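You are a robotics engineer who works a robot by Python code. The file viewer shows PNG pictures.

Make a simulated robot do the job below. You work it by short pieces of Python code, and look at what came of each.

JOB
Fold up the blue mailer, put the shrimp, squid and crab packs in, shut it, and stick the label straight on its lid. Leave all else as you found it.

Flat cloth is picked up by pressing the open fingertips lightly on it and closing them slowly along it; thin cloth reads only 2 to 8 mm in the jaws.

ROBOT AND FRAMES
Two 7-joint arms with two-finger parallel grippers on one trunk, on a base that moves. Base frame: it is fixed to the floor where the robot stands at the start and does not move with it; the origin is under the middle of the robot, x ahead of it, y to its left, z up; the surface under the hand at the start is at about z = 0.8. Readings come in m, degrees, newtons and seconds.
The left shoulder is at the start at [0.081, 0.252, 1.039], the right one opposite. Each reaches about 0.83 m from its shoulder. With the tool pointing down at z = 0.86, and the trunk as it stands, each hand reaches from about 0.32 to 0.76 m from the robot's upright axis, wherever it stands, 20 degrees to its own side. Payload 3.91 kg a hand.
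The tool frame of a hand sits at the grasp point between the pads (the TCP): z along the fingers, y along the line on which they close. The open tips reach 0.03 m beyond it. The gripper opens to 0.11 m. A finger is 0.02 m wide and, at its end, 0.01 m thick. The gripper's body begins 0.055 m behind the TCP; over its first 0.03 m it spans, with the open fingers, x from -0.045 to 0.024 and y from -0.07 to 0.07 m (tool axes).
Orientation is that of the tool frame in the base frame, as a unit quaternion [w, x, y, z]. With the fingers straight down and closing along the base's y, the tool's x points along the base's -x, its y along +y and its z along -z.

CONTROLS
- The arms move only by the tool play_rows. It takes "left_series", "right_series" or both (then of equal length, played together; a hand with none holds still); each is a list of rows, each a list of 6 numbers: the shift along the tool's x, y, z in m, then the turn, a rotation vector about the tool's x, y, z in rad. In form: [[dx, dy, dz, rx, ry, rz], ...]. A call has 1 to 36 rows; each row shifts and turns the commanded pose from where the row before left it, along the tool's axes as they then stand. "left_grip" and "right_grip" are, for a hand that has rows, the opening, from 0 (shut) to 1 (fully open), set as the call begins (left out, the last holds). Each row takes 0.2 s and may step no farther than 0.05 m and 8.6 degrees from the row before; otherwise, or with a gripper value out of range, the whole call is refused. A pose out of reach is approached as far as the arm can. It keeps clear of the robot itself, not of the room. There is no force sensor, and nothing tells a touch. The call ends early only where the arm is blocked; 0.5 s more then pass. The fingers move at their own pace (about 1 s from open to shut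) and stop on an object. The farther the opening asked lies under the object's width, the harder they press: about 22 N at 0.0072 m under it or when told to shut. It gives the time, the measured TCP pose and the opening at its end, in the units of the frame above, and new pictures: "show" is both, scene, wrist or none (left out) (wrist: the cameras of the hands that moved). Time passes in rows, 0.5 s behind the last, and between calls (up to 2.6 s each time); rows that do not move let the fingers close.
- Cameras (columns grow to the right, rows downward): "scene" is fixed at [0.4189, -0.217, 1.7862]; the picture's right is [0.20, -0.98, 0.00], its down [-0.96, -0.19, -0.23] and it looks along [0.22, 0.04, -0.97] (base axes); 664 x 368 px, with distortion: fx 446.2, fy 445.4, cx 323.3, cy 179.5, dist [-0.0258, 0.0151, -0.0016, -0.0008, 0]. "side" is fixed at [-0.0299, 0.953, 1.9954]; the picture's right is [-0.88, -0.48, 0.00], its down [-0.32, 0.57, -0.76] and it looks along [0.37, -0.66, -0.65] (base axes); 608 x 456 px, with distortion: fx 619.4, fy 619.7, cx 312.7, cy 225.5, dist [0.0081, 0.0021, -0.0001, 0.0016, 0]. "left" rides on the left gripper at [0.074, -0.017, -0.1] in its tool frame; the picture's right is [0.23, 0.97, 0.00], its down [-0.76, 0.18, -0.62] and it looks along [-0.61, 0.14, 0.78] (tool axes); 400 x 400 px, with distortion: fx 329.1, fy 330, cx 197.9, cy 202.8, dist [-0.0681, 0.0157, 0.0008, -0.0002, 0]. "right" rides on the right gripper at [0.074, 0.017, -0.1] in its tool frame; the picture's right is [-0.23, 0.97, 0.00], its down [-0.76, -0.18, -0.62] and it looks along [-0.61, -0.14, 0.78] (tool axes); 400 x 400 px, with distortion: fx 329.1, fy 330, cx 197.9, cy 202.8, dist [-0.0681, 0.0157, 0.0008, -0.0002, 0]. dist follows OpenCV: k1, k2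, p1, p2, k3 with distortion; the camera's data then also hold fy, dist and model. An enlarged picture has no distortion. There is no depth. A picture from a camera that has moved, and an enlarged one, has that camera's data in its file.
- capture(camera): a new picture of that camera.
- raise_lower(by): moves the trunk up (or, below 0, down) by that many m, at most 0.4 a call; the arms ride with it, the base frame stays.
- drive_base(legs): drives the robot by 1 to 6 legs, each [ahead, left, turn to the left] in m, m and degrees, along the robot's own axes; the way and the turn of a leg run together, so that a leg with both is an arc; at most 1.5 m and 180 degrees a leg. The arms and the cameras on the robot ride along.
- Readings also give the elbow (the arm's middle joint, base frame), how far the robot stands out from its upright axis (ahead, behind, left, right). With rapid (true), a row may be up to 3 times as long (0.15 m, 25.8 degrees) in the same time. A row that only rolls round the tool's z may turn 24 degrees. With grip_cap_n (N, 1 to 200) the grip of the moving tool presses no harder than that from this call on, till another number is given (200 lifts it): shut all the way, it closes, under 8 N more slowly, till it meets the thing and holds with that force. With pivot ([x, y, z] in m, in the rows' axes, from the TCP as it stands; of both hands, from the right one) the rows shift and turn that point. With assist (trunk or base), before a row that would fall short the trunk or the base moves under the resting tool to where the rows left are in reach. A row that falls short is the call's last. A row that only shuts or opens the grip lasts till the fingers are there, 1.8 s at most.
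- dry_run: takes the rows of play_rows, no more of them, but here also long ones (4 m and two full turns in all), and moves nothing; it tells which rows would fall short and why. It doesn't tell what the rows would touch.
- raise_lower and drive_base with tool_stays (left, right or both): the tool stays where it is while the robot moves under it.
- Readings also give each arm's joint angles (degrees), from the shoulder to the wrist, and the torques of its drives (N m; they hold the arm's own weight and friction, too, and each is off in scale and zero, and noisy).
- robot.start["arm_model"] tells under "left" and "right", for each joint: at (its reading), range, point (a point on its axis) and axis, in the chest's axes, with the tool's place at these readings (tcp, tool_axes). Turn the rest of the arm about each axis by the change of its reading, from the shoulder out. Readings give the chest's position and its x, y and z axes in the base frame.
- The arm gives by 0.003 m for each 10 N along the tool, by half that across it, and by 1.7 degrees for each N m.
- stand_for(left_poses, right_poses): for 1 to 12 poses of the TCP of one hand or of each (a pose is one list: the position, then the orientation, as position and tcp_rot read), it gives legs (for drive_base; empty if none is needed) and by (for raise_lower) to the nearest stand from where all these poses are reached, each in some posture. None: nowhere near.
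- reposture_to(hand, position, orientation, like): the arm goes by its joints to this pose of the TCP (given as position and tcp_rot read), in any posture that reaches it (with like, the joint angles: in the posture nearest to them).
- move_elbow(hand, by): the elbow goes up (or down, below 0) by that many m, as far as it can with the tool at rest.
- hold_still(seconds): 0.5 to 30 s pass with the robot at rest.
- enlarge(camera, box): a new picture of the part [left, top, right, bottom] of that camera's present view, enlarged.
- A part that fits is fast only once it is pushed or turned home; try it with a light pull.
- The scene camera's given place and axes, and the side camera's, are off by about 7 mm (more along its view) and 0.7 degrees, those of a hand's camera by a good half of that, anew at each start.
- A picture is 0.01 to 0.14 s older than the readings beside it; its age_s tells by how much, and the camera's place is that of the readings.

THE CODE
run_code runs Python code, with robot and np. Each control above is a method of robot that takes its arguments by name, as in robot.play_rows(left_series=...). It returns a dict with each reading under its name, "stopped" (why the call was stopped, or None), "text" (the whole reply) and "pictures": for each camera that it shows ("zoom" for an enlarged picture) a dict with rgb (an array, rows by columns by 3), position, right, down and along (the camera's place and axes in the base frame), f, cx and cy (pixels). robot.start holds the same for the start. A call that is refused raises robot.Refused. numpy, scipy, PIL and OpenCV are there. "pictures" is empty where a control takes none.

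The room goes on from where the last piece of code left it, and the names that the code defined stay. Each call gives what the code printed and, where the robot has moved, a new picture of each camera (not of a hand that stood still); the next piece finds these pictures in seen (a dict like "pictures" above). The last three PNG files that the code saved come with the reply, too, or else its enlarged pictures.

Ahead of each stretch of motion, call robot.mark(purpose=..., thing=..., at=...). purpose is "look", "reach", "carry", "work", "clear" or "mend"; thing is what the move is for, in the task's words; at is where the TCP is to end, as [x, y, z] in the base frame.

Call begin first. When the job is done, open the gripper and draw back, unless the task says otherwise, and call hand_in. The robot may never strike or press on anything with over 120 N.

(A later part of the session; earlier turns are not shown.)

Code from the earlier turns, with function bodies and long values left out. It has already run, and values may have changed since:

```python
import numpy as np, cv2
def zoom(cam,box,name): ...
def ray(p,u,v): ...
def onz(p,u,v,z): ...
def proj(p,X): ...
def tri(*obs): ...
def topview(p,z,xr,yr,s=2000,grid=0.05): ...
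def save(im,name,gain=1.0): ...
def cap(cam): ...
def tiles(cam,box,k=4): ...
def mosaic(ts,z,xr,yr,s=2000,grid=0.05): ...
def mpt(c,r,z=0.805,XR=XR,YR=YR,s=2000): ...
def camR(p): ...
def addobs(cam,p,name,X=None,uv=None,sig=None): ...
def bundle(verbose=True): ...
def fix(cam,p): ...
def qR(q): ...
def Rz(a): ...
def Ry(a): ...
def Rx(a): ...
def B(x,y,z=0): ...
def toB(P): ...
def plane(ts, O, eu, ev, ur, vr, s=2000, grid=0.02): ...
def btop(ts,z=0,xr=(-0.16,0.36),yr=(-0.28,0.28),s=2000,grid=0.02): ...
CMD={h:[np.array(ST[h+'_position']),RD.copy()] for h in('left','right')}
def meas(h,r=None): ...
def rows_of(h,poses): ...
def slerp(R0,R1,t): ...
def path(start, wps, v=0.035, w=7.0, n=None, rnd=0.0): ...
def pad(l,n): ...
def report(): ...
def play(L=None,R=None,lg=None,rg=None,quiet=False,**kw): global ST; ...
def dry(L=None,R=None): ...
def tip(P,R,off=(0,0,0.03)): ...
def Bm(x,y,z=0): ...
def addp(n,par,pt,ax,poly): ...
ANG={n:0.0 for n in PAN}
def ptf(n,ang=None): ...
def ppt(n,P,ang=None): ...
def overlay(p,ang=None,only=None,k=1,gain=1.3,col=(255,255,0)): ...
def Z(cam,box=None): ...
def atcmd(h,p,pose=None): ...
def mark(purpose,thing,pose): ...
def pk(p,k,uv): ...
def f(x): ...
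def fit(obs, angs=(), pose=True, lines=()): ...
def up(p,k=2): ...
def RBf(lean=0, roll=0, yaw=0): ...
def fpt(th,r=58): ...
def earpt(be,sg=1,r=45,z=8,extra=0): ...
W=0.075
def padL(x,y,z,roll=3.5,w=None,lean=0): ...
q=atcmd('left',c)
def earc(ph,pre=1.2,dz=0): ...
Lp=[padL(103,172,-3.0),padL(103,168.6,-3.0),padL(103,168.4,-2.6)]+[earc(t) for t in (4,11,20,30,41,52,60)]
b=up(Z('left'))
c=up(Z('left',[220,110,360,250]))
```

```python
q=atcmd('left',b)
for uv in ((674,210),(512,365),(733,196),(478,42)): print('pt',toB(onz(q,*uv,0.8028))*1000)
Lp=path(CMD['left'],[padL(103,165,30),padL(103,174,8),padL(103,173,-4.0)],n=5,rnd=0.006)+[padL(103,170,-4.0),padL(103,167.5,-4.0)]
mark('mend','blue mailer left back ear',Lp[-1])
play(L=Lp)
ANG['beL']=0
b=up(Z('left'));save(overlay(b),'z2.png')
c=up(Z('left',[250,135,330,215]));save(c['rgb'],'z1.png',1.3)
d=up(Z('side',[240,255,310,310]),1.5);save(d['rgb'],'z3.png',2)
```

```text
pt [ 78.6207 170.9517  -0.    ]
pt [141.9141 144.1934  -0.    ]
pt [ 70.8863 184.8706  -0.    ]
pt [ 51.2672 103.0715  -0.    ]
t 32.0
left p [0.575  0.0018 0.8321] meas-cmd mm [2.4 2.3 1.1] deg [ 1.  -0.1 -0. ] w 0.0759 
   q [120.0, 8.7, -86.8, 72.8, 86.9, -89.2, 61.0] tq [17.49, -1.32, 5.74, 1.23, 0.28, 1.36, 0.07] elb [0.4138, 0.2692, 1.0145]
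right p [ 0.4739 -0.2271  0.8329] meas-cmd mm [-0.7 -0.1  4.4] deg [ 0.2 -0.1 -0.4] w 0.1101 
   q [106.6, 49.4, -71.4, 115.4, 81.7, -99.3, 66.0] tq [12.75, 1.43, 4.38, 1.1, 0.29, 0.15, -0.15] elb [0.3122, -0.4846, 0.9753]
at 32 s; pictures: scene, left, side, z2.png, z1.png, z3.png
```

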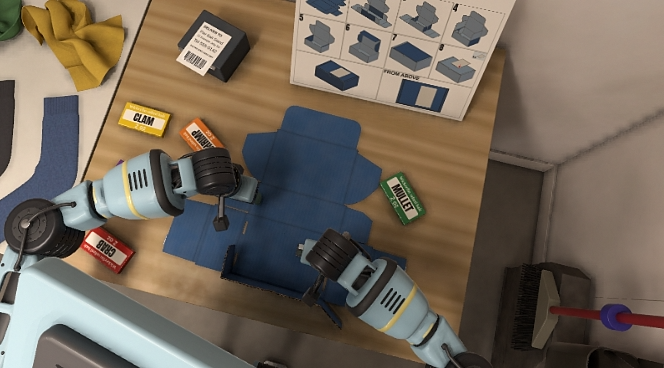

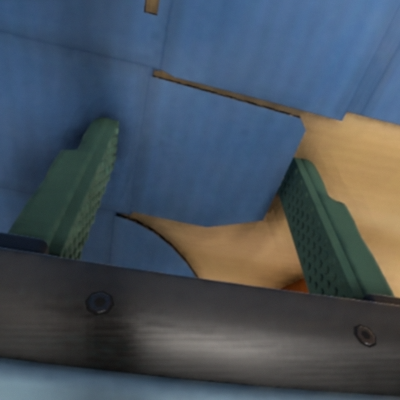

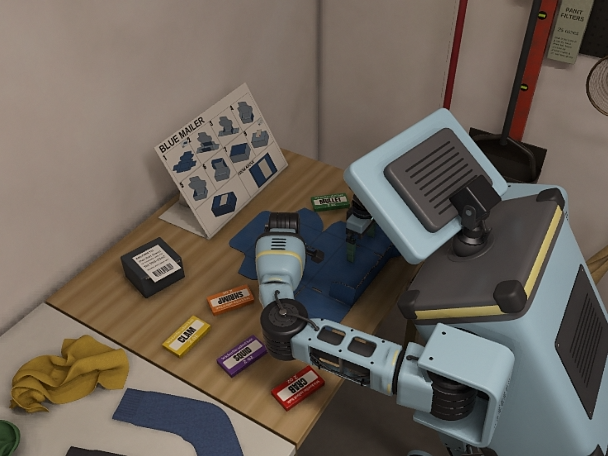

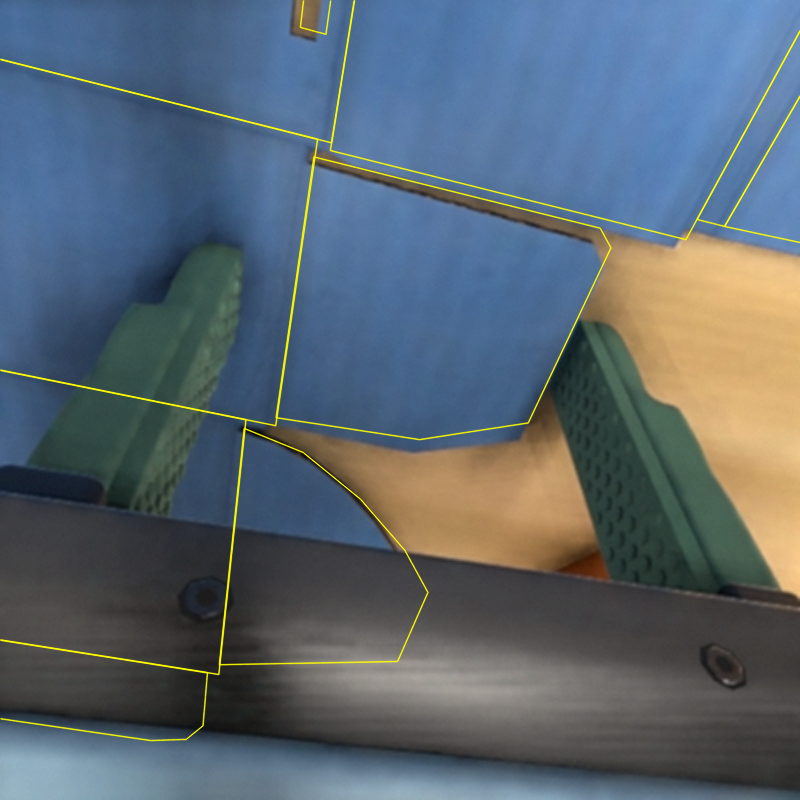

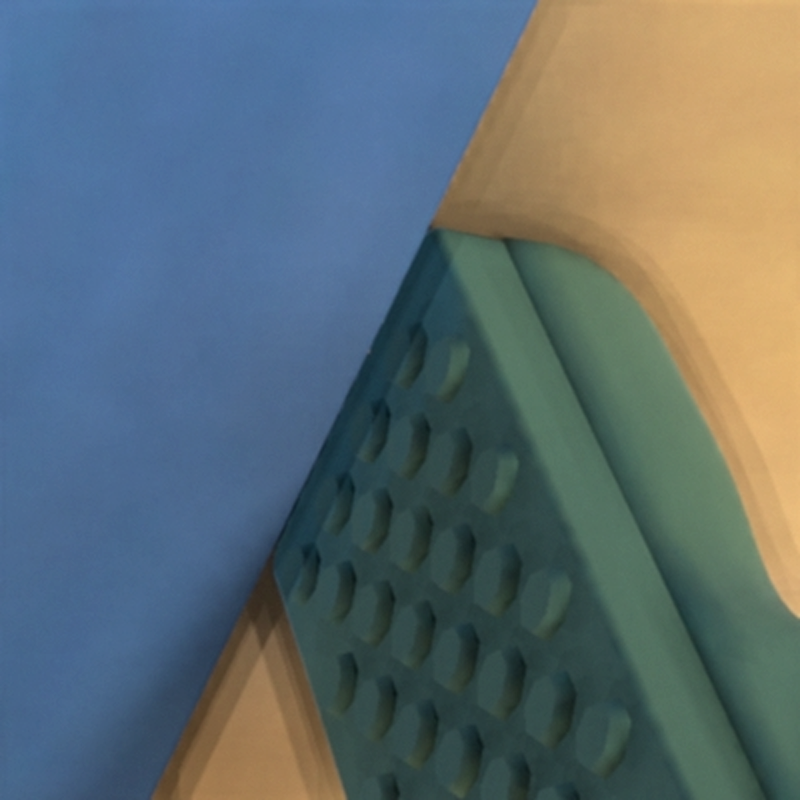

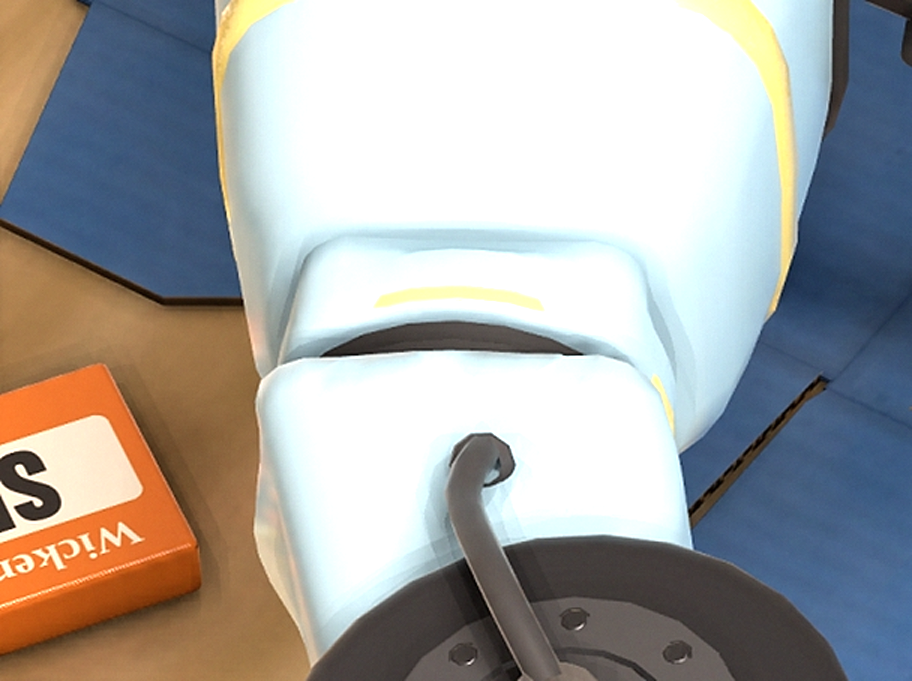

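```python
def earc(ph,pre=3.0,ov=3.3):
    t=np.radians(ph); return padL(103,105.3+(64.5-pre)*np.cos(t)+1.35*np.sin(t),-1.3+(64.5-pre*0.5)*np.sin(t)-1.35*np.cos(t)-ov)
Lp=[padL(103,166.5,-2.8)]+[earc(t) for t in (6,13,22,33,45,56)]
mark('work','blue mailer left back ear',Lp[-1])
play(L=Lp)
ANG['beL']=56
b=up(Z('left'));save(overlay(b),'z2.png')
c=up(Z('left',[220,110,360,250]));save(c['rgb'],'z1.png',1.3)
```

```text
t 33.8
left p [ 0.5705 -0.0266  0.8818] meas-cmd mm [-0.6  0.5 -0.1] deg [ 0.5  0.  -0.2] w 0.0752 
   q [124.2, 4.3, -84.5, 69.3, 90.0, -92.6, 61.8] tq [19.5, 0.6, 6.48, 0.6, 0.19, 0.59, 0.15] elb [0.4186, 0.2484, 1.0418]
right p [ 0.474  -0.2271  0.8329] meas-cmd mm [-0.6 -0.1  4.4] deg [ 0.2 -0.1 -0.4] w 0.1101 
   q [106.6, 49.3, -71.5, 115.4, 81.7, -99.3, 66.0] tq [12.88, 2.47, 4.46, 0.95, 0.21, 0.21, -0.22] elb [0.3112, -0.4854, 0.9717]
at 34 s; pictures: scene, left, side, z2.png, z1.png
```

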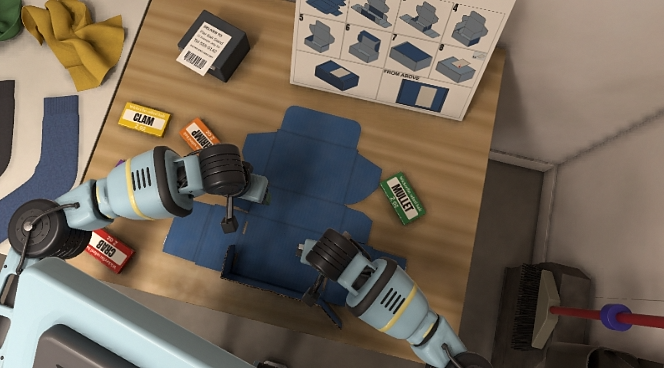

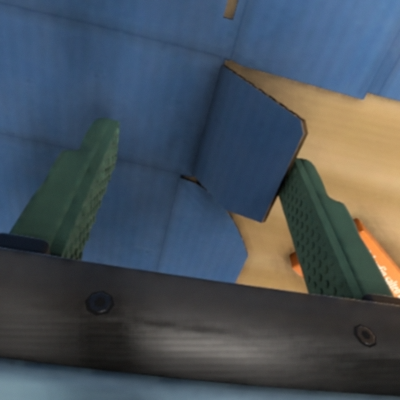

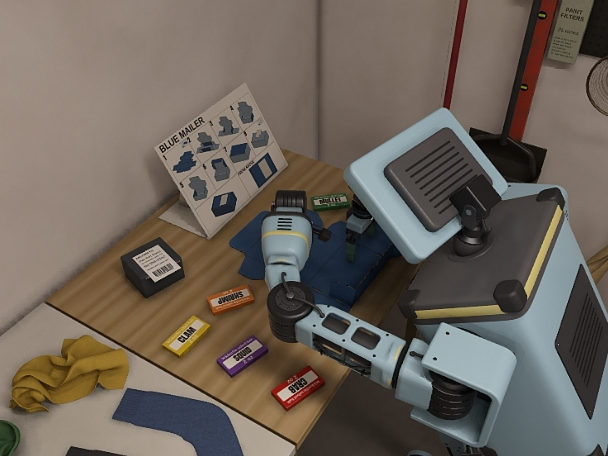

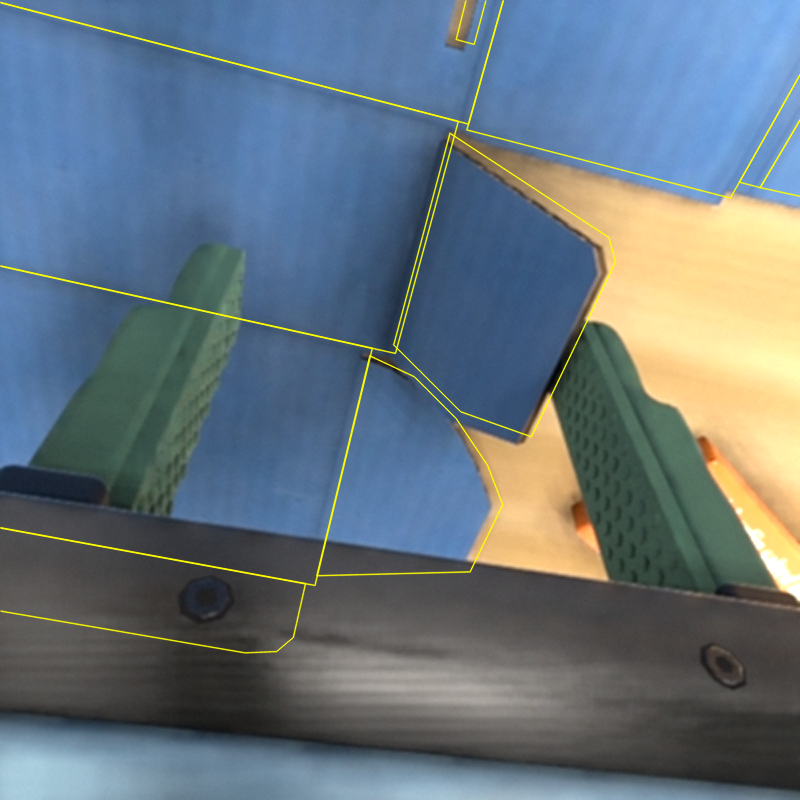

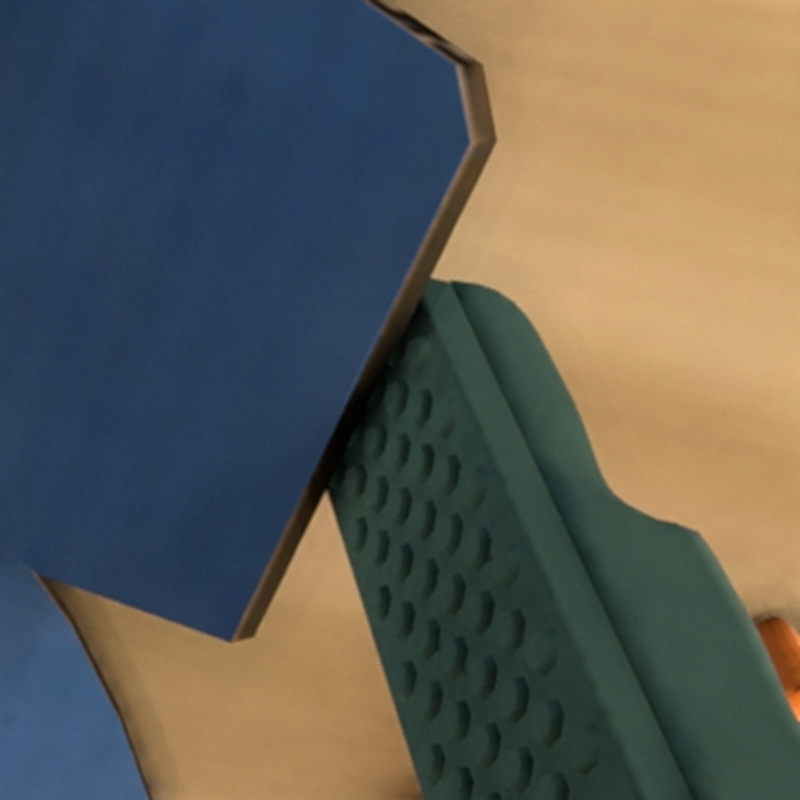

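```python
def earo(ph,r=51):
    t=np.radians(ph); return padL(103,105.3+r*np.cos(t)+1.35*np.sin(t),-1.3+r*np.sin(t)-1.35*np.cos(t))
Lp=[padL(103,132,52),padL(103,118,52)]+[earo(t) for t in (95,113,131,148,162,170,172,172)]
mark('work','blue mailer left back ear',Lp[-1])
play(L=Lp)
ANG['beL']=171
b0=up(Z('left'));save(overlay(b0),'z3.png')
Lp=[earo(t) for t in (165,147,124,100)]+[padL(101,118,50)]
mark('clear','blue mailer left back ear',Lp[-1])
play(L=Lp,quiet=True)
hold=tip(Bm(8,100,-3),RBf(8))
Lp=path(CMD['left'],[tip(Bm(50,98,35),RBf(4)),tip(Bm(8,100,12),RBf(8)),hold],n=7,rnd=0.01)
mark('reach','blue mailer',hold)
play(L=Lp,lg=1.0)
ANG['beL']=90
a=up(Z('scene',[170,160,410,335]));b=up(Z('left'))
save(overlay(a),'z1.png');save(overlay(b),'z2.png')
```

```text
t 36.1
left p [ 0.5678 -0.1124  0.8421] meas-cmd mm [ 1.2  0.4 -0.1] deg [ 0.3  0.  -0.2] w 0.0749 
   q [120.9, -11.5, -86.5, 51.1, 87.0, -88.7, 59.3] tq [18.52, 0.49, 3.54, 0.4, 0.08, 0.22, 0.19] elb [0.4009, 0.1575, 1.0264]
right p [ 0.4739 -0.2271  0.8329] meas-cmd mm [-0.7 -0.1  4.4] deg [ 0.2 -0.1 -0.4] w 0.1101 
   q [106.3, 49.3, -71.6, 115.3, 81.5, -99.1, 65.9] tq [13.2, 2.08, 4.71, 0.43, 0.19, 0.07, -0.1] elb [0.3109, -0.4852, 0.9794]
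t 39.5
left p [ 0.4738 -0.0272  0.8334] meas-cmd mm [ 2.  -0.1  3.9] deg [-0.2 -0.6  0.2] w 0.1095 
   q [121.5, 10.1, -91.2, 99.6, 79.3, -88.2, 86.7] tq [12.5, -0.16, 2.94, 0.32, 0.78, 0.19, 0.05] elb [0.412, 0.2826, 1.0304]
right p [ 0.4739 -0.2271  0.8329] meas-cmd mm [-0.7 -0.1  4.4] deg [ 0.3 -0.2 -0.3] w 0.1101 
   q [106.0, 49.3, -71.8, 115.3, 81.1, -98.7, 65.7] tq [13.04, 1.38, 4.41, 0.69, 0.47, -0.15, -0.08] elb [0.3097, -0.4842, 0.978]
at 39 s; pictures: scene, left, side, z3.png, z1.png, z2.png
```

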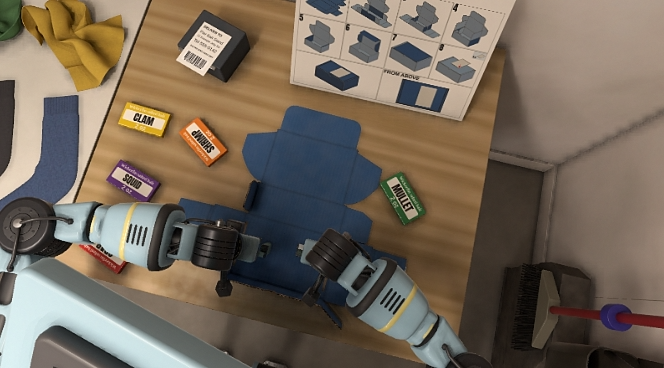

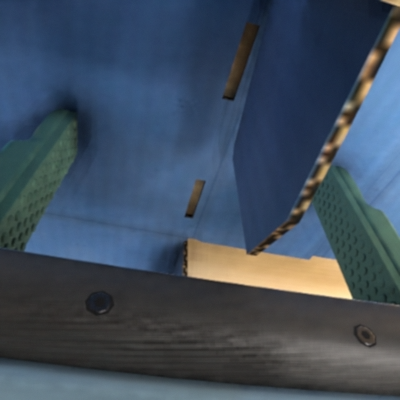

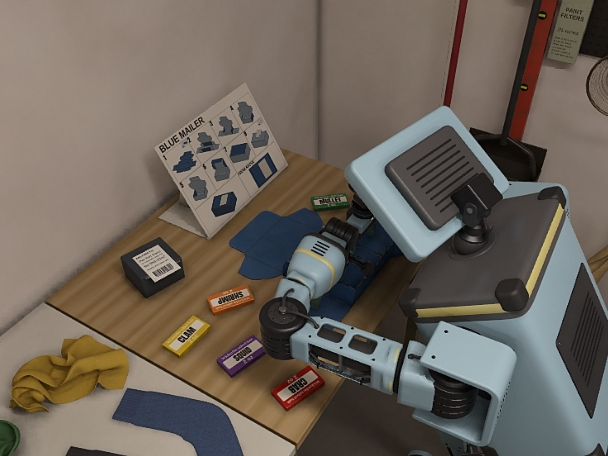

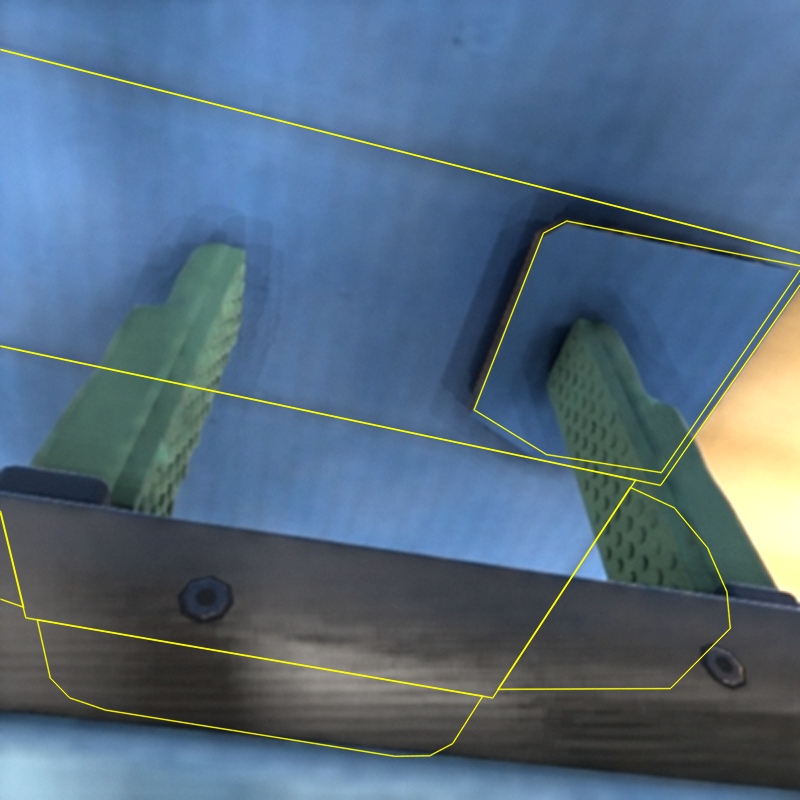

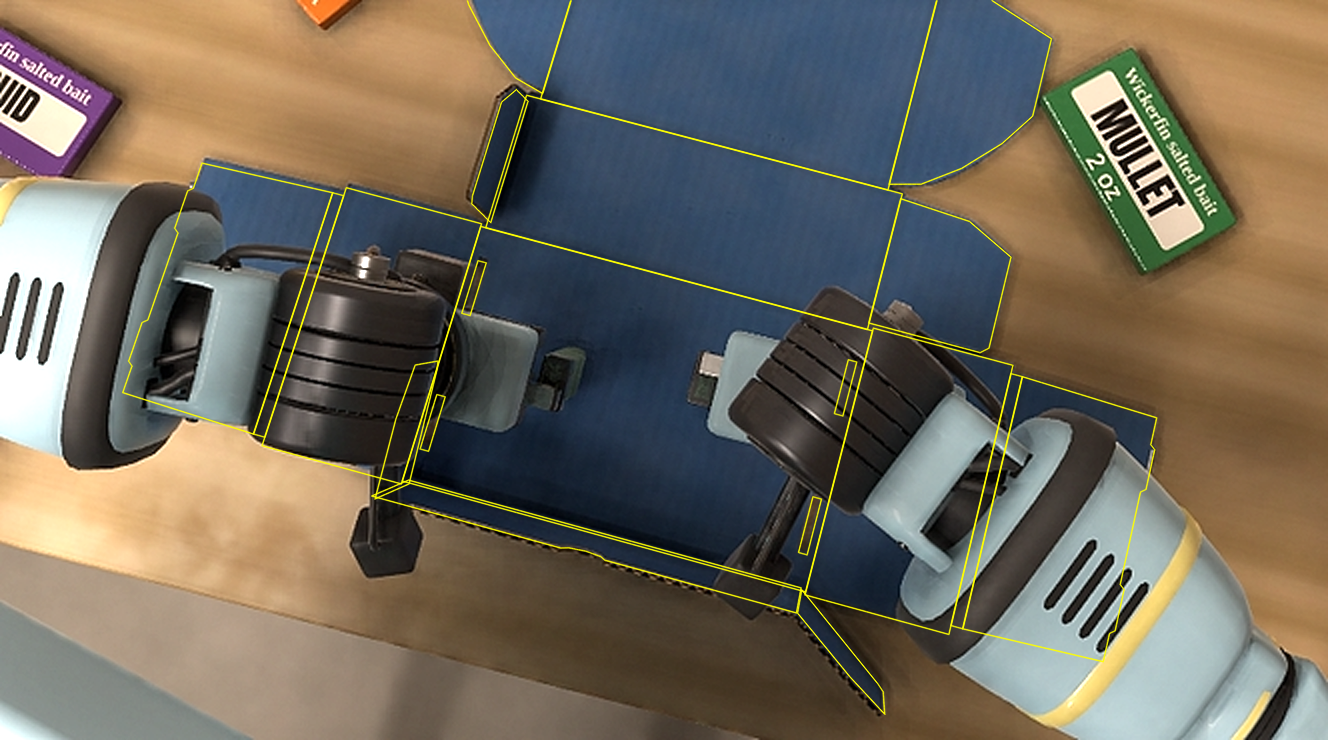

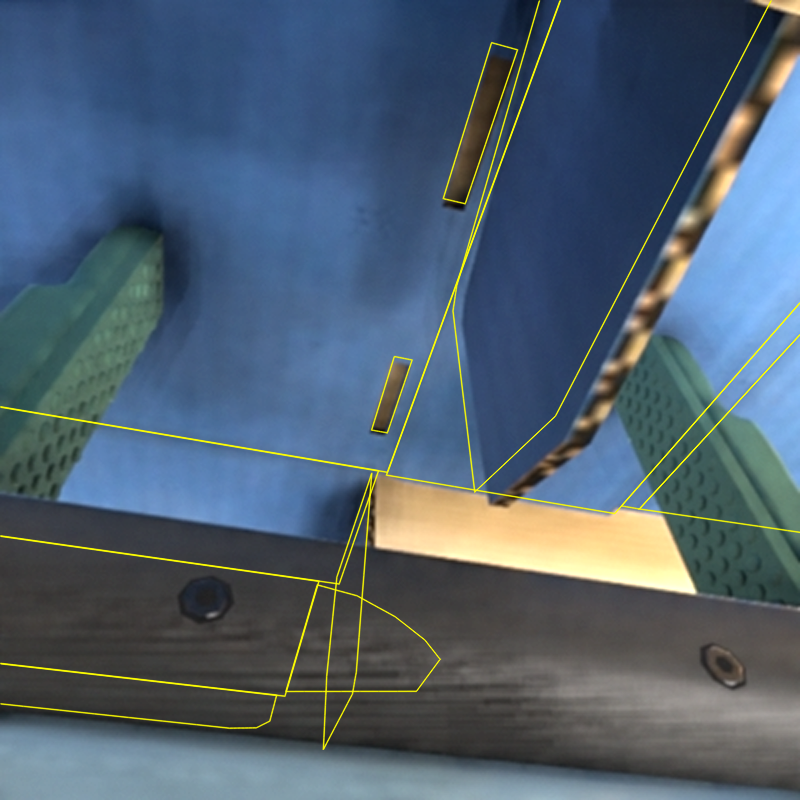

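```python
def earpt(be,sg=1,r=45,z=8,extra=0,lean=0):
    t=np.radians(be);d=np.array([np.sin(t),np.cos(t)]);n=np.array([-np.cos(t),np.sin(t)])
    c=np.array([-69,105.3])+r*d+(1.35+10*abs(n[0])+12*abs(n[1])+extra)*n
    return tip(Bm(c[0],sg*c[1],z),RBf(lean))
for ln in (0,-6,-10):
    Rp=path(CMD['right'],[tip(Bm(10,-100,50),RBf()),tip(Bm(-40,-102,92),RBf(ln/2)),tip(Bm(-105,-105,92),RBf(ln)),tip(Bm(-126,-108,60),RBf(ln)),tip(Bm(-128,-112,10),RBf(ln))],rnd=0.02)
    Rp+=[earpt(t,-1,lean=ln*max(0,min(1,(30-t)/60))) for t in (-35,-15,7,30,52,75,97,120,140,157,168,173,173)]
    print(ln,len(Rp));dry(R=Rp)
```

```text
0 22
right hand would fall short: row 8 (row 8: joint 4 at its end (1 is at the shoulder); short by 0.023 m and 0.0 degrees; another posture of the arm reaches the last pose; with assist the robot looks for a place from which the rows are in reach)
-6 22
every row is in reach
-10 22
every row is in reach
at 39 s; pictures: scene, side
```

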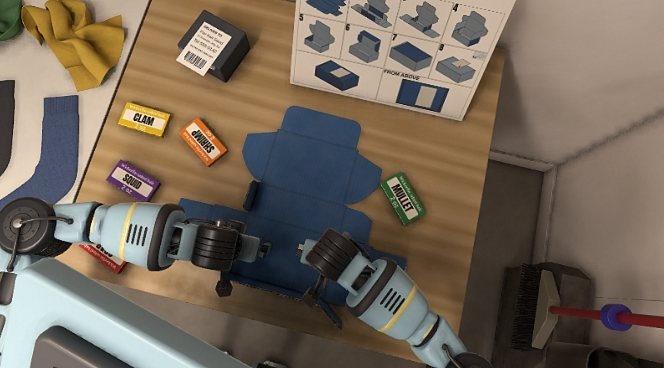

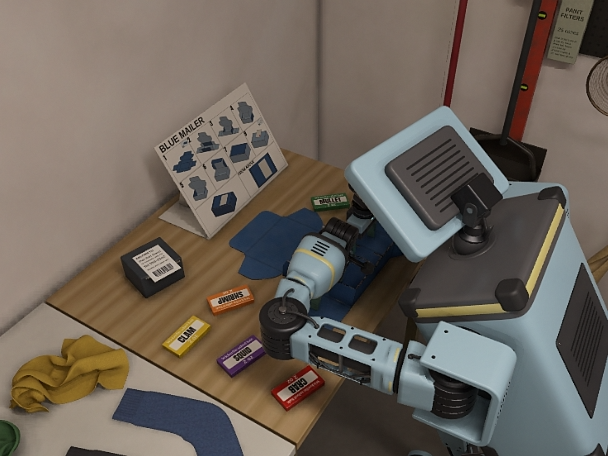

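```python
ln=-6
Rp=path(CMD['right'],[tip(Bm(10,-100,50),RBf()),tip(Bm(-40,-102,92),RBf(ln/2)),tip(Bm(-105,-105,92),RBf(ln)),tip(Bm(-126,-108,60),RBf(ln)),tip(Bm(-128,-112,10),RBf(ln))],rnd=0.02)
mark('reach','blue mailer right front ear',Rp[-1])
Rp2=[earpt(t,-1,lean=ln*max(0,min(1,(30-t)/60))) for t in (-35,-15,7,30,52,75,97,120,140,157,168,174,174)]
play(R=Rp[:1],quiet=True)
play(R=Rp[1:],rg=0.0,quiet=True)
mark('work','blue mailer right front ear',Rp2[-1])
play(R=Rp2+[earpt(t,-1) for t in (165,147,122,97,72)]+[tip(Bm(25,-140,14),RBf(0,-1.5))])
def padR(x,y,z,roll=3.5,w=None,lean=0):
    w=W if w is None else w
    return tip(Bm(x,-y,z),RBf(lean,-roll),(0,-w/2,0.03))
Rp=path(CMD['right'],[padR(98,176,13),padR(103,174,1)],n=5,rnd=0.008)
mark('reach','blue mailer right back ear',Rp[-1])
play(R=Rp,rg=W/0.11)
ANG['feR']=89
a=up(Z('scene',[170,160,410,335]));b=up(Z('right'));c=up(Z('right',[40,110,180,250]))
save(overlay(a),'z1.png');save(overlay(b),'z2.png');save(c['rgb'],'z3.png',1.3)
```

```text
Traceback (most recent call last):
  File "code39", line 9, in <module>
    play(R=Rp2+[earpt(t,-1) for t in (165,147,122,97,72)]+[tip(Bm(25,-140,14),RBf(0,-1.5))])
    ~~~~^^^^^^^^^^^^^^^^^^^^^^^^^^^^^^^^^^^^^^^^^^^^^^^^^^^^^^^^^^^^^^^^^^^^^^^^^^^^^^^^^^^^
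  File "code12", line 81, in play
    ST=robot.play_rows(**a)
Refused: row 19 steps farther than a row can; nothing moved
at 42 s; pictures: scene, right, side
```

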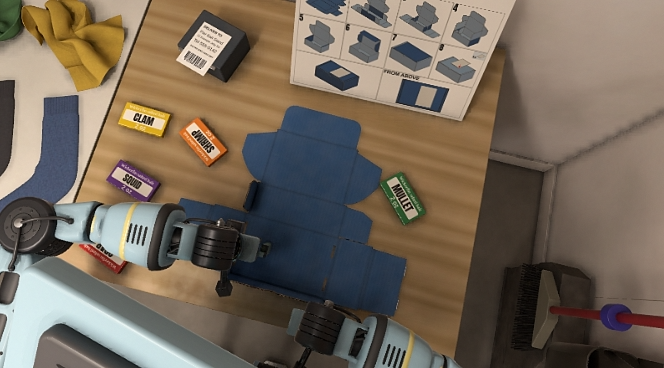

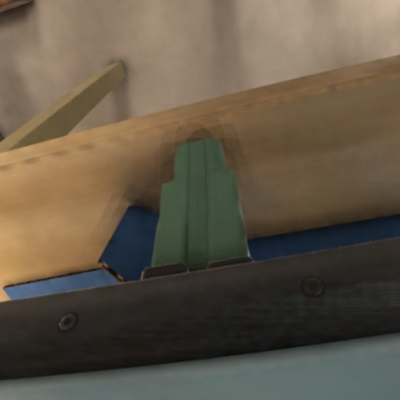

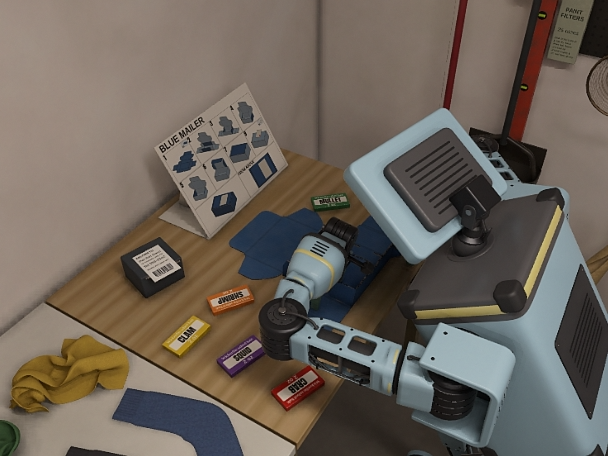

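```python
play(R=Rp2+[earpt(t,-1) for t in (165,147,122,97,75)]+[tip(Bm(0,-134,11),RBf(0,-0.7)),tip(Bm(25,-138,14),RBf(0,-1.5))])
def padR(x,y,z,roll=3.5,w=None,lean=0):
    w=W if w is None else w
    return tip(Bm(x,-y,z),RBf(lean,-roll),(0,-w/2,0.03))
Rp=path(CMD['right'],[padR(98,176,13),padR(103,174,1)],n=5,rnd=0.008)
mark('reach','blue mailer right back ear',Rp[-1])
play(R=Rp,rg=W/0.11)
ANG['feR']=89
a=up(Z('scene',[170,160,410,335]));b=up(Z('right'));c=up(Z('right',[40,110,180,250]))
save(overlay(a),'z1.png');save(overlay(b),'z2.png');save(c['rgb'],'z3.png',1.3)
```

```text
t 46.7
left p [ 0.4737 -0.0272  0.8334] meas-cmd mm [ 1.9 -0.1  3.9] deg [-0.  -0.3  0.1] w 0.1095 
   q [121.7, 10.2, -91.0, 99.7, 79.6, -88.4, 86.7] tq [12.15, 0.05, 3.4, 0.13, 0.43, 0.47, 0.14] elb [0.4151, 0.2826, 1.0289]
right p [ 0.4792 -0.2677  0.8459] meas-cmd mm [-1.  -1.1 -0.9] deg [-0.1 -0.1  0.2] w 0.0 
   q [112.0, 56.0, -76.5, 113.9, 86.4, -94.9, 59.9] tq [16.68, 2.65, 7.99, 0.68, 0.01, 0.1, -0.04] elb [0.2896, -0.5103, 1.0055]
t 48.1
left p [ 0.4737 -0.0272  0.8334] meas-cmd mm [ 1.9 -0.1  3.9] deg [-0.  -0.3  0.1] w 0.1095 
   q [121.6, 10.2, -91.1, 99.7, 79.6, -88.4, 86.7] tq [12.07, -0.36, 3.02, 0.27, 0.31, 0.5, 0.21] elb [0.4151, 0.2826, 1.0289]
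right p [ 0.5597 -0.269   0.8346] meas-cmd mm [ 1.6  1.4 -1.4] deg [-0.1  0.3  0.2] w 0.0748 
   q [112.5, 47.7, -77.0, 94.3, 85.5, -92.9, 48.5] tq [20.71, 2.64, 8.61, 0.9, 0.05, 0.15, -0.07] elb [0.3245, -0.4751, 1.0004]
at 48 s; pictures: scene, right, side, z1.png, z2.png, z3.png
```

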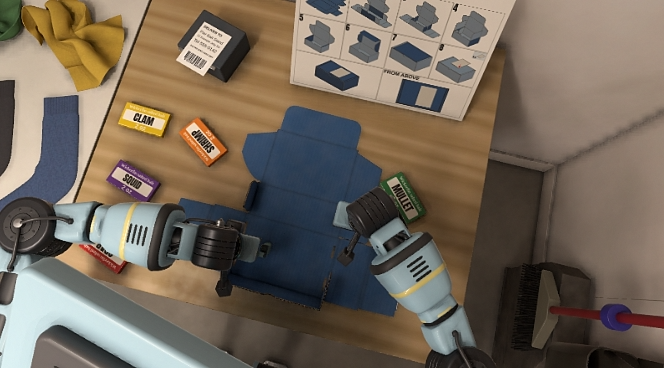

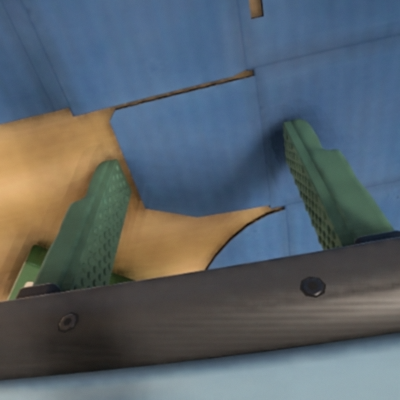

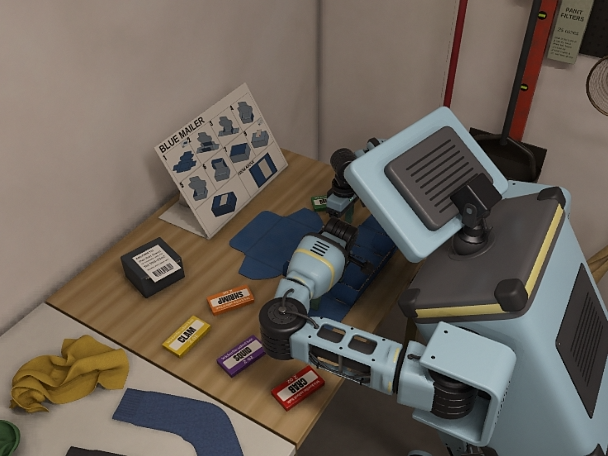

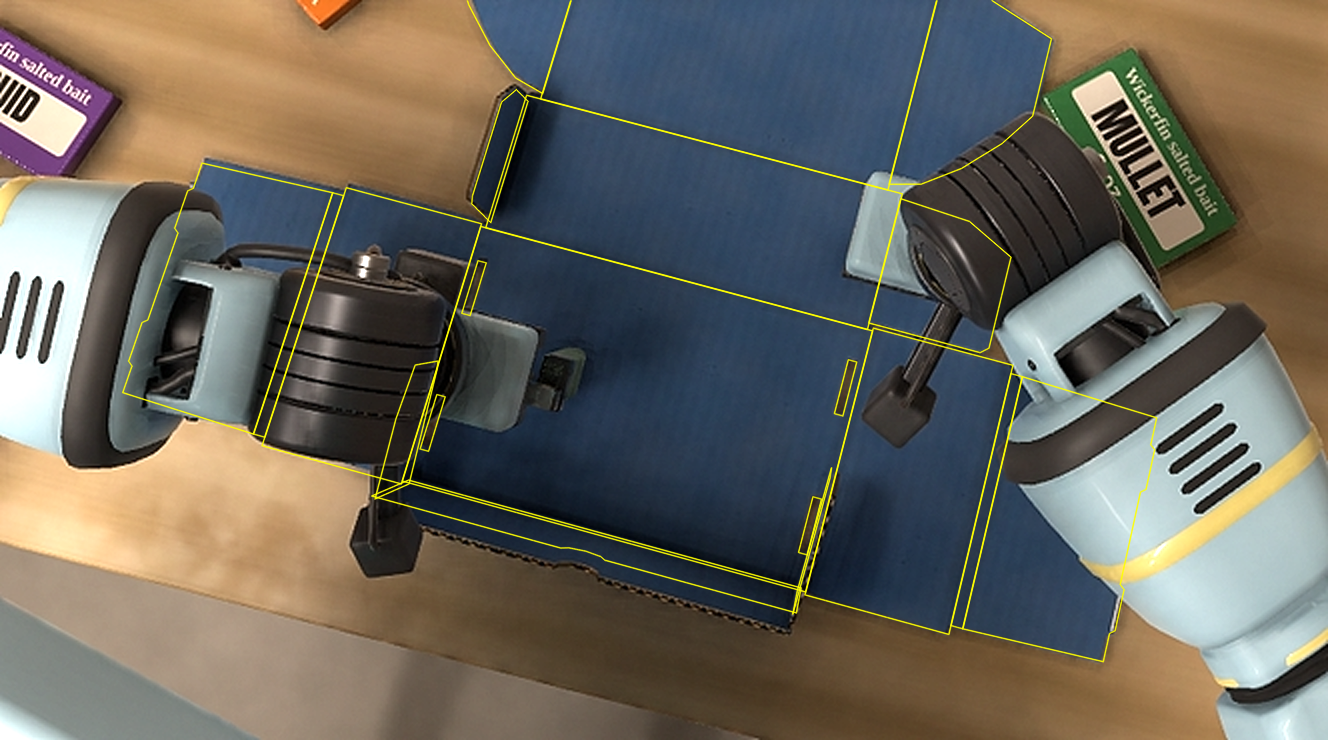

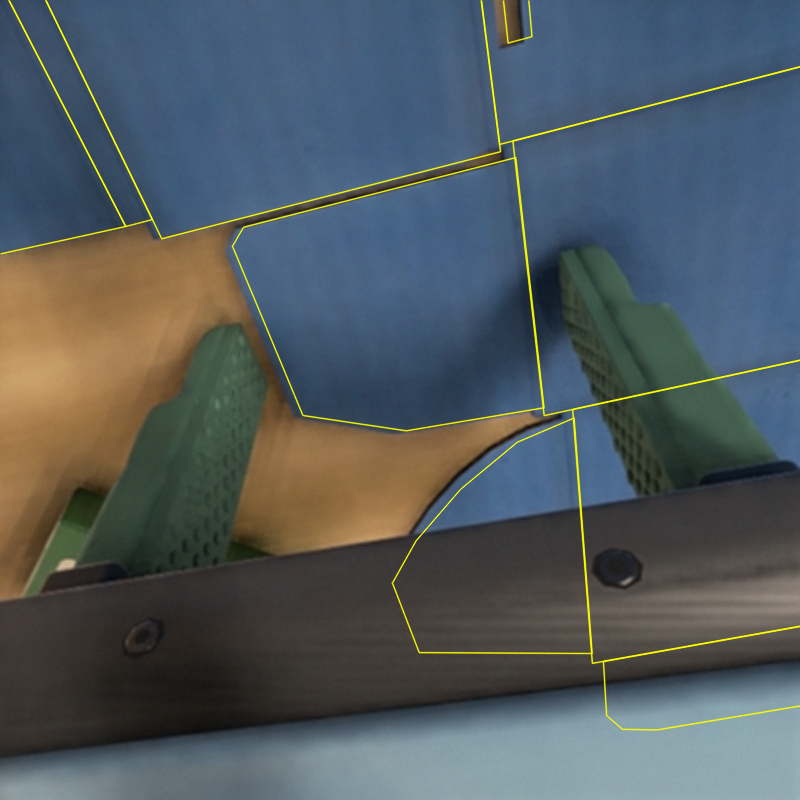

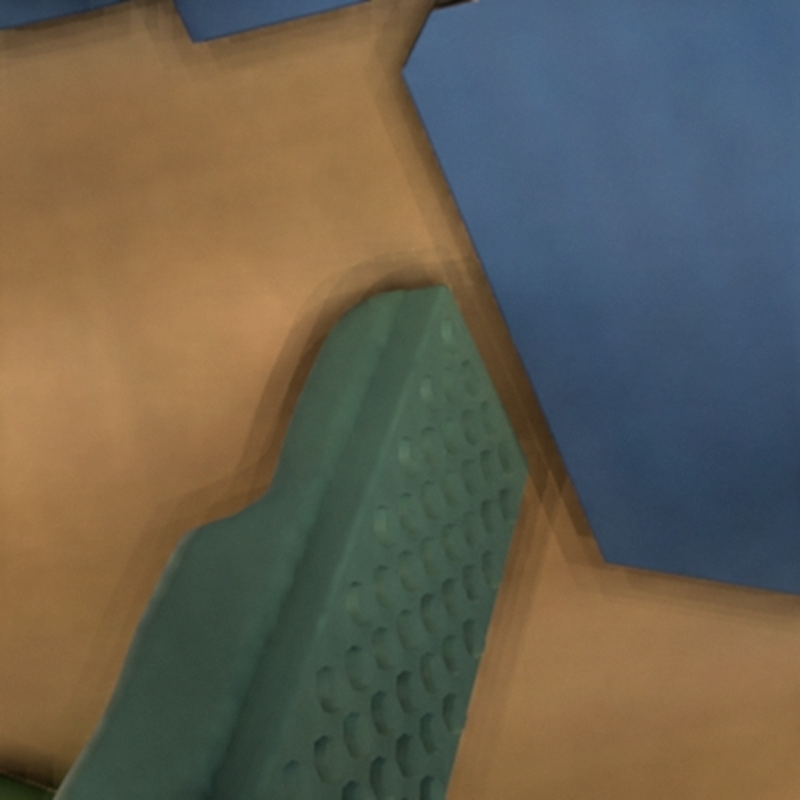

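```python
fit([],['front'],pose=False,lines=[(a,(650,592),'front',(-143.5,-11,-1.3),(-143.5,-105,-1.3)),(a,(500,551),'front',(-143.5,-11,-1.3),(-143.5,-105,-1.3)),(a,(760,622),'front',(-143.5,-11,-1.3),(-143.5,-105,-1.3))])
q=atcmd('right',c)
E=[toB(onz(q,*uv,0.8028))*1000 for uv in ((403,70),(607,562))];print(E)
ye=-np.mean([e[1] for e in E]); dy=ye-169.8; print(dy)
def earcR(ph,pre=3.0,ov=0.3):
    t=np.radians(ph); return padR(103,dy+105.3+(64.5-pre)*np.cos(t)+1.35*np.sin(t),-1.3+(64.5-pre*0.5)*np.sin(t)-1.35*np.cos(t)-ov)
Rp=[padR(103,ye+1.5,-2.9),padR(103,ye-2,-2.9),padR(103,ye-3.3,-2.7)]+[earcR(t) for t in (3,10,19,30,41,50)]
mark('work','blue mailer right back ear',Rp[-1])
play(R=Rp)
ANG['beR']=50
b=up(Z('right'));c=up(Z('right',[40,110,180,250]))
save(overlay(b),'z2.png');save(c['rgb'],'z3.png',1.3)
```

```text
box [ 0.4627 -0.1267  0.8028] -3.06 {'front': np.float64(76.8)} res [ 0.  -0.2  0.2]
[array([  75.5563, -171.208 ,   -0.    ]), array([ 125.764 , -171.8858,   -0.    ])]
1.746903336137052
t 50.4
left p [ 0.4737 -0.0272  0.8334] meas-cmd mm [ 1.9 -0.1  3.9] deg [-0.  -0.3  0.1] w 0.1095 
   q [121.8, 10.2, -90.9, 99.7, 79.7, -88.6, 86.7] tq [12.01, -0.12, 2.59, 0.66, 0.3, 0.64, 0.16] elb [0.4151, 0.2826, 1.0289]
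right p [ 0.558  -0.2449  0.8799] meas-cmd mm [-1.5 -0.8 -0.9] deg [-0.1  0.2  0.2] w 0.0748 
   q [117.7, 44.7, -76.4, 94.4, 88.8, -97.1, 52.2] tq [20.96, 1.72, 8.79, 0.67, 0.17, -0.04, 0.0] elb [0.3348, -0.4634, 1.0191]
at 50 s; pictures: scene, right, side, z2.png, z3.png
```

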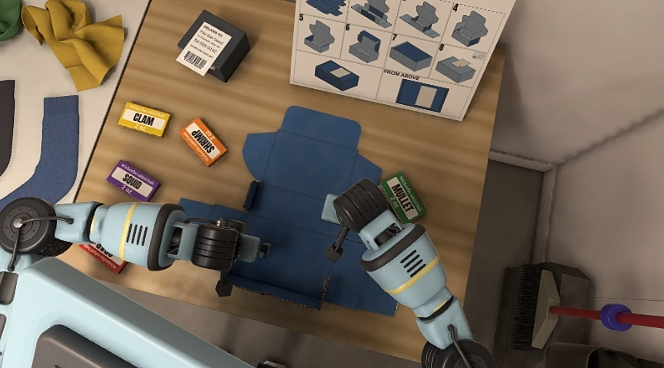

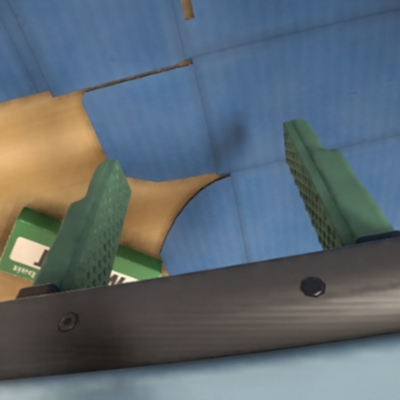

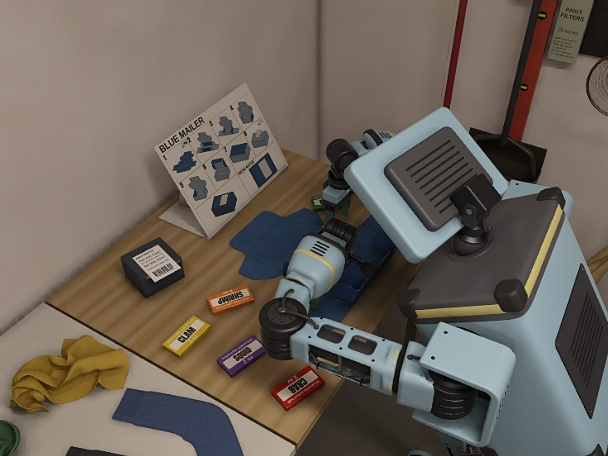

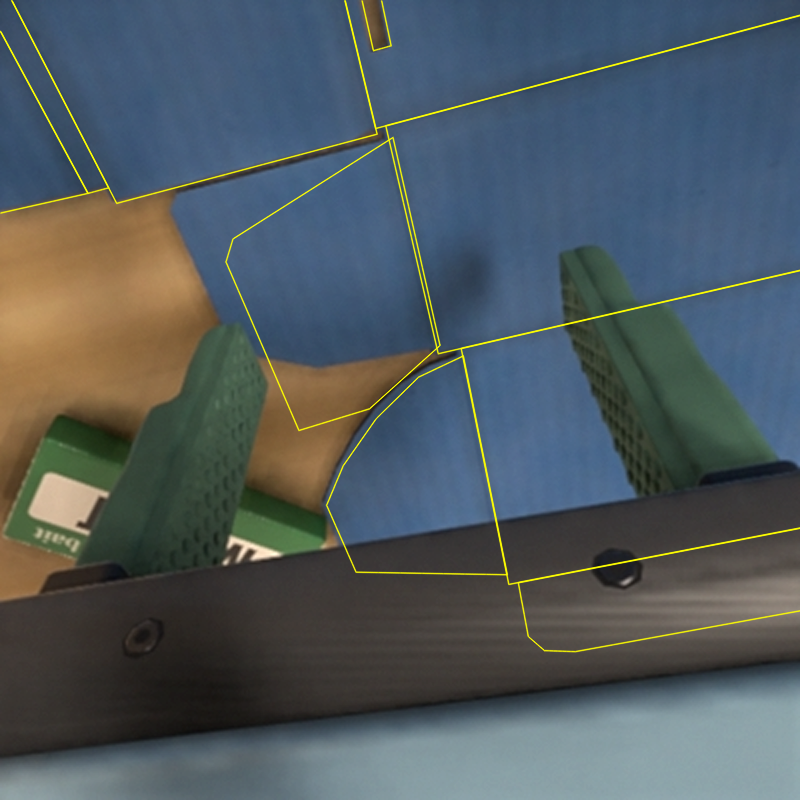

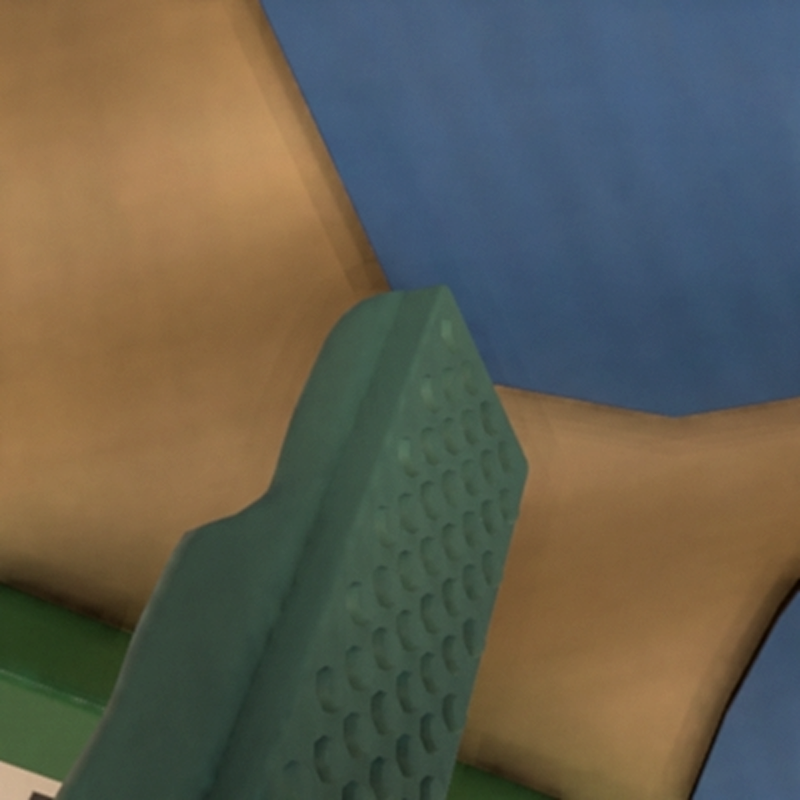

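```python
e=up(Z('right',[40,70,160,190]));save(e['rgb'],'z1.png',1.3)
ANG['beR']=0
save(overlay(e),'z2.png')
d=up(Z('scene',[335,195,385,250]),1.5);save(d['rgb'],'z3.png',1.5)
```

```text
at 50 s; pictures: z1.png, z2.png, z3.png
```

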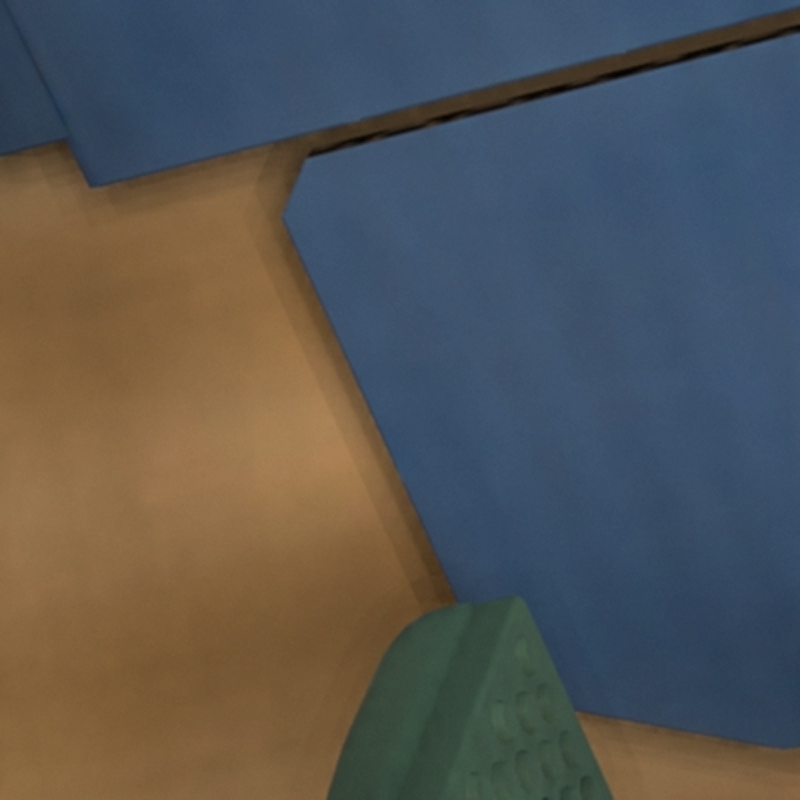

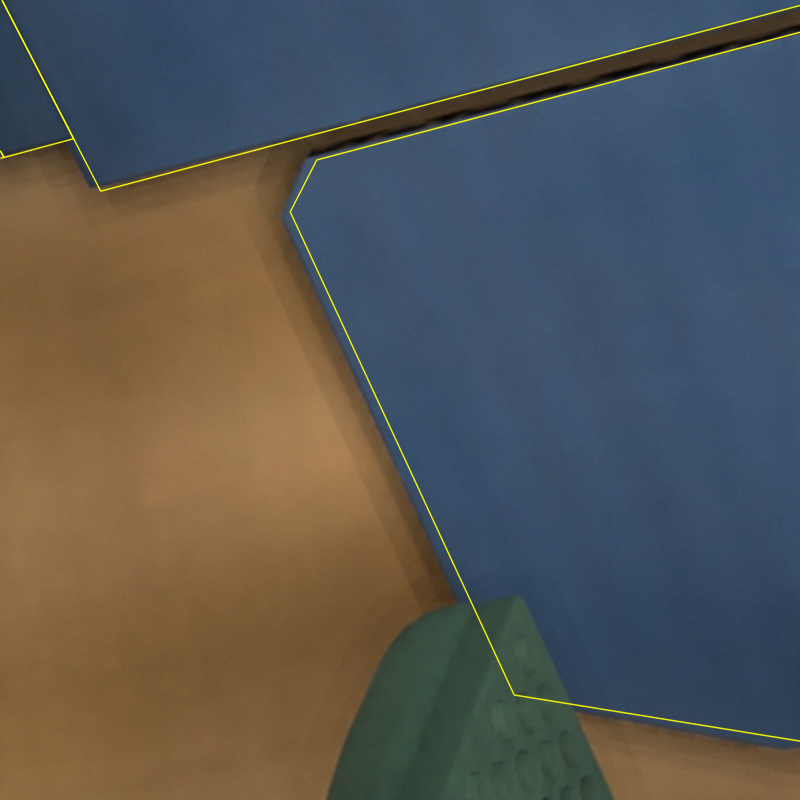

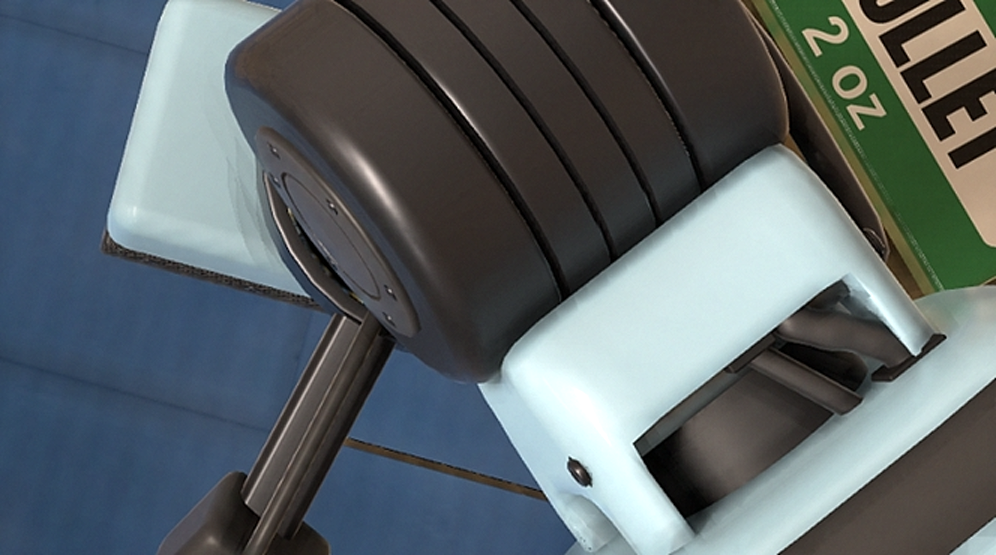

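```python
ye=170.6;dy=ye-169.8
Rp=path(CMD['right'],[padR(103,166,28),padR(103,175,8),padR(103,174,-4.0)],n=5,rnd=0.006)+[padR(103,ye+0.2,-4.0),padR(103,ye-2.8,-4.0)]
mark('mend','blue mailer right back ear',Rp[-1])
play(R=Rp)
b=up(Z('right'));save(overlay(b),'z2.png')
c=up(Z('right',[70,135,150,215]));save(c['rgb'],'z1.png',1.3)
```

```text
t 52.0
left p [ 0.4737 -0.0272  0.8334] meas-cmd mm [ 1.9 -0.1  3.9] deg [-0.  -0.4  0.1] w 0.1095 
   q [121.8, 10.2, -90.9, 99.7, 79.6, -88.5, 86.7] tq [13.11, -0.7, 2.4, 0.35, 0.64, 0.51, 0.09] elb [0.4151, 0.2826, 1.0289]
right p [ 0.5583 -0.2674  0.8332] meas-cmd mm [-0.2 -3.2  2.2] deg [-1.   0.1 -0.1] w 0.0759 
   q [112.7, 47.2, -77.5, 94.5, 84.7, -93.2, 49.5] tq [18.58, -2.35, 7.25, 0.88, 0.69, 1.46, -0.12] elb [0.3239, -0.4766, 0.9992]
at 52 s; pictures: scene, right, side, z2.png, z1.png
```

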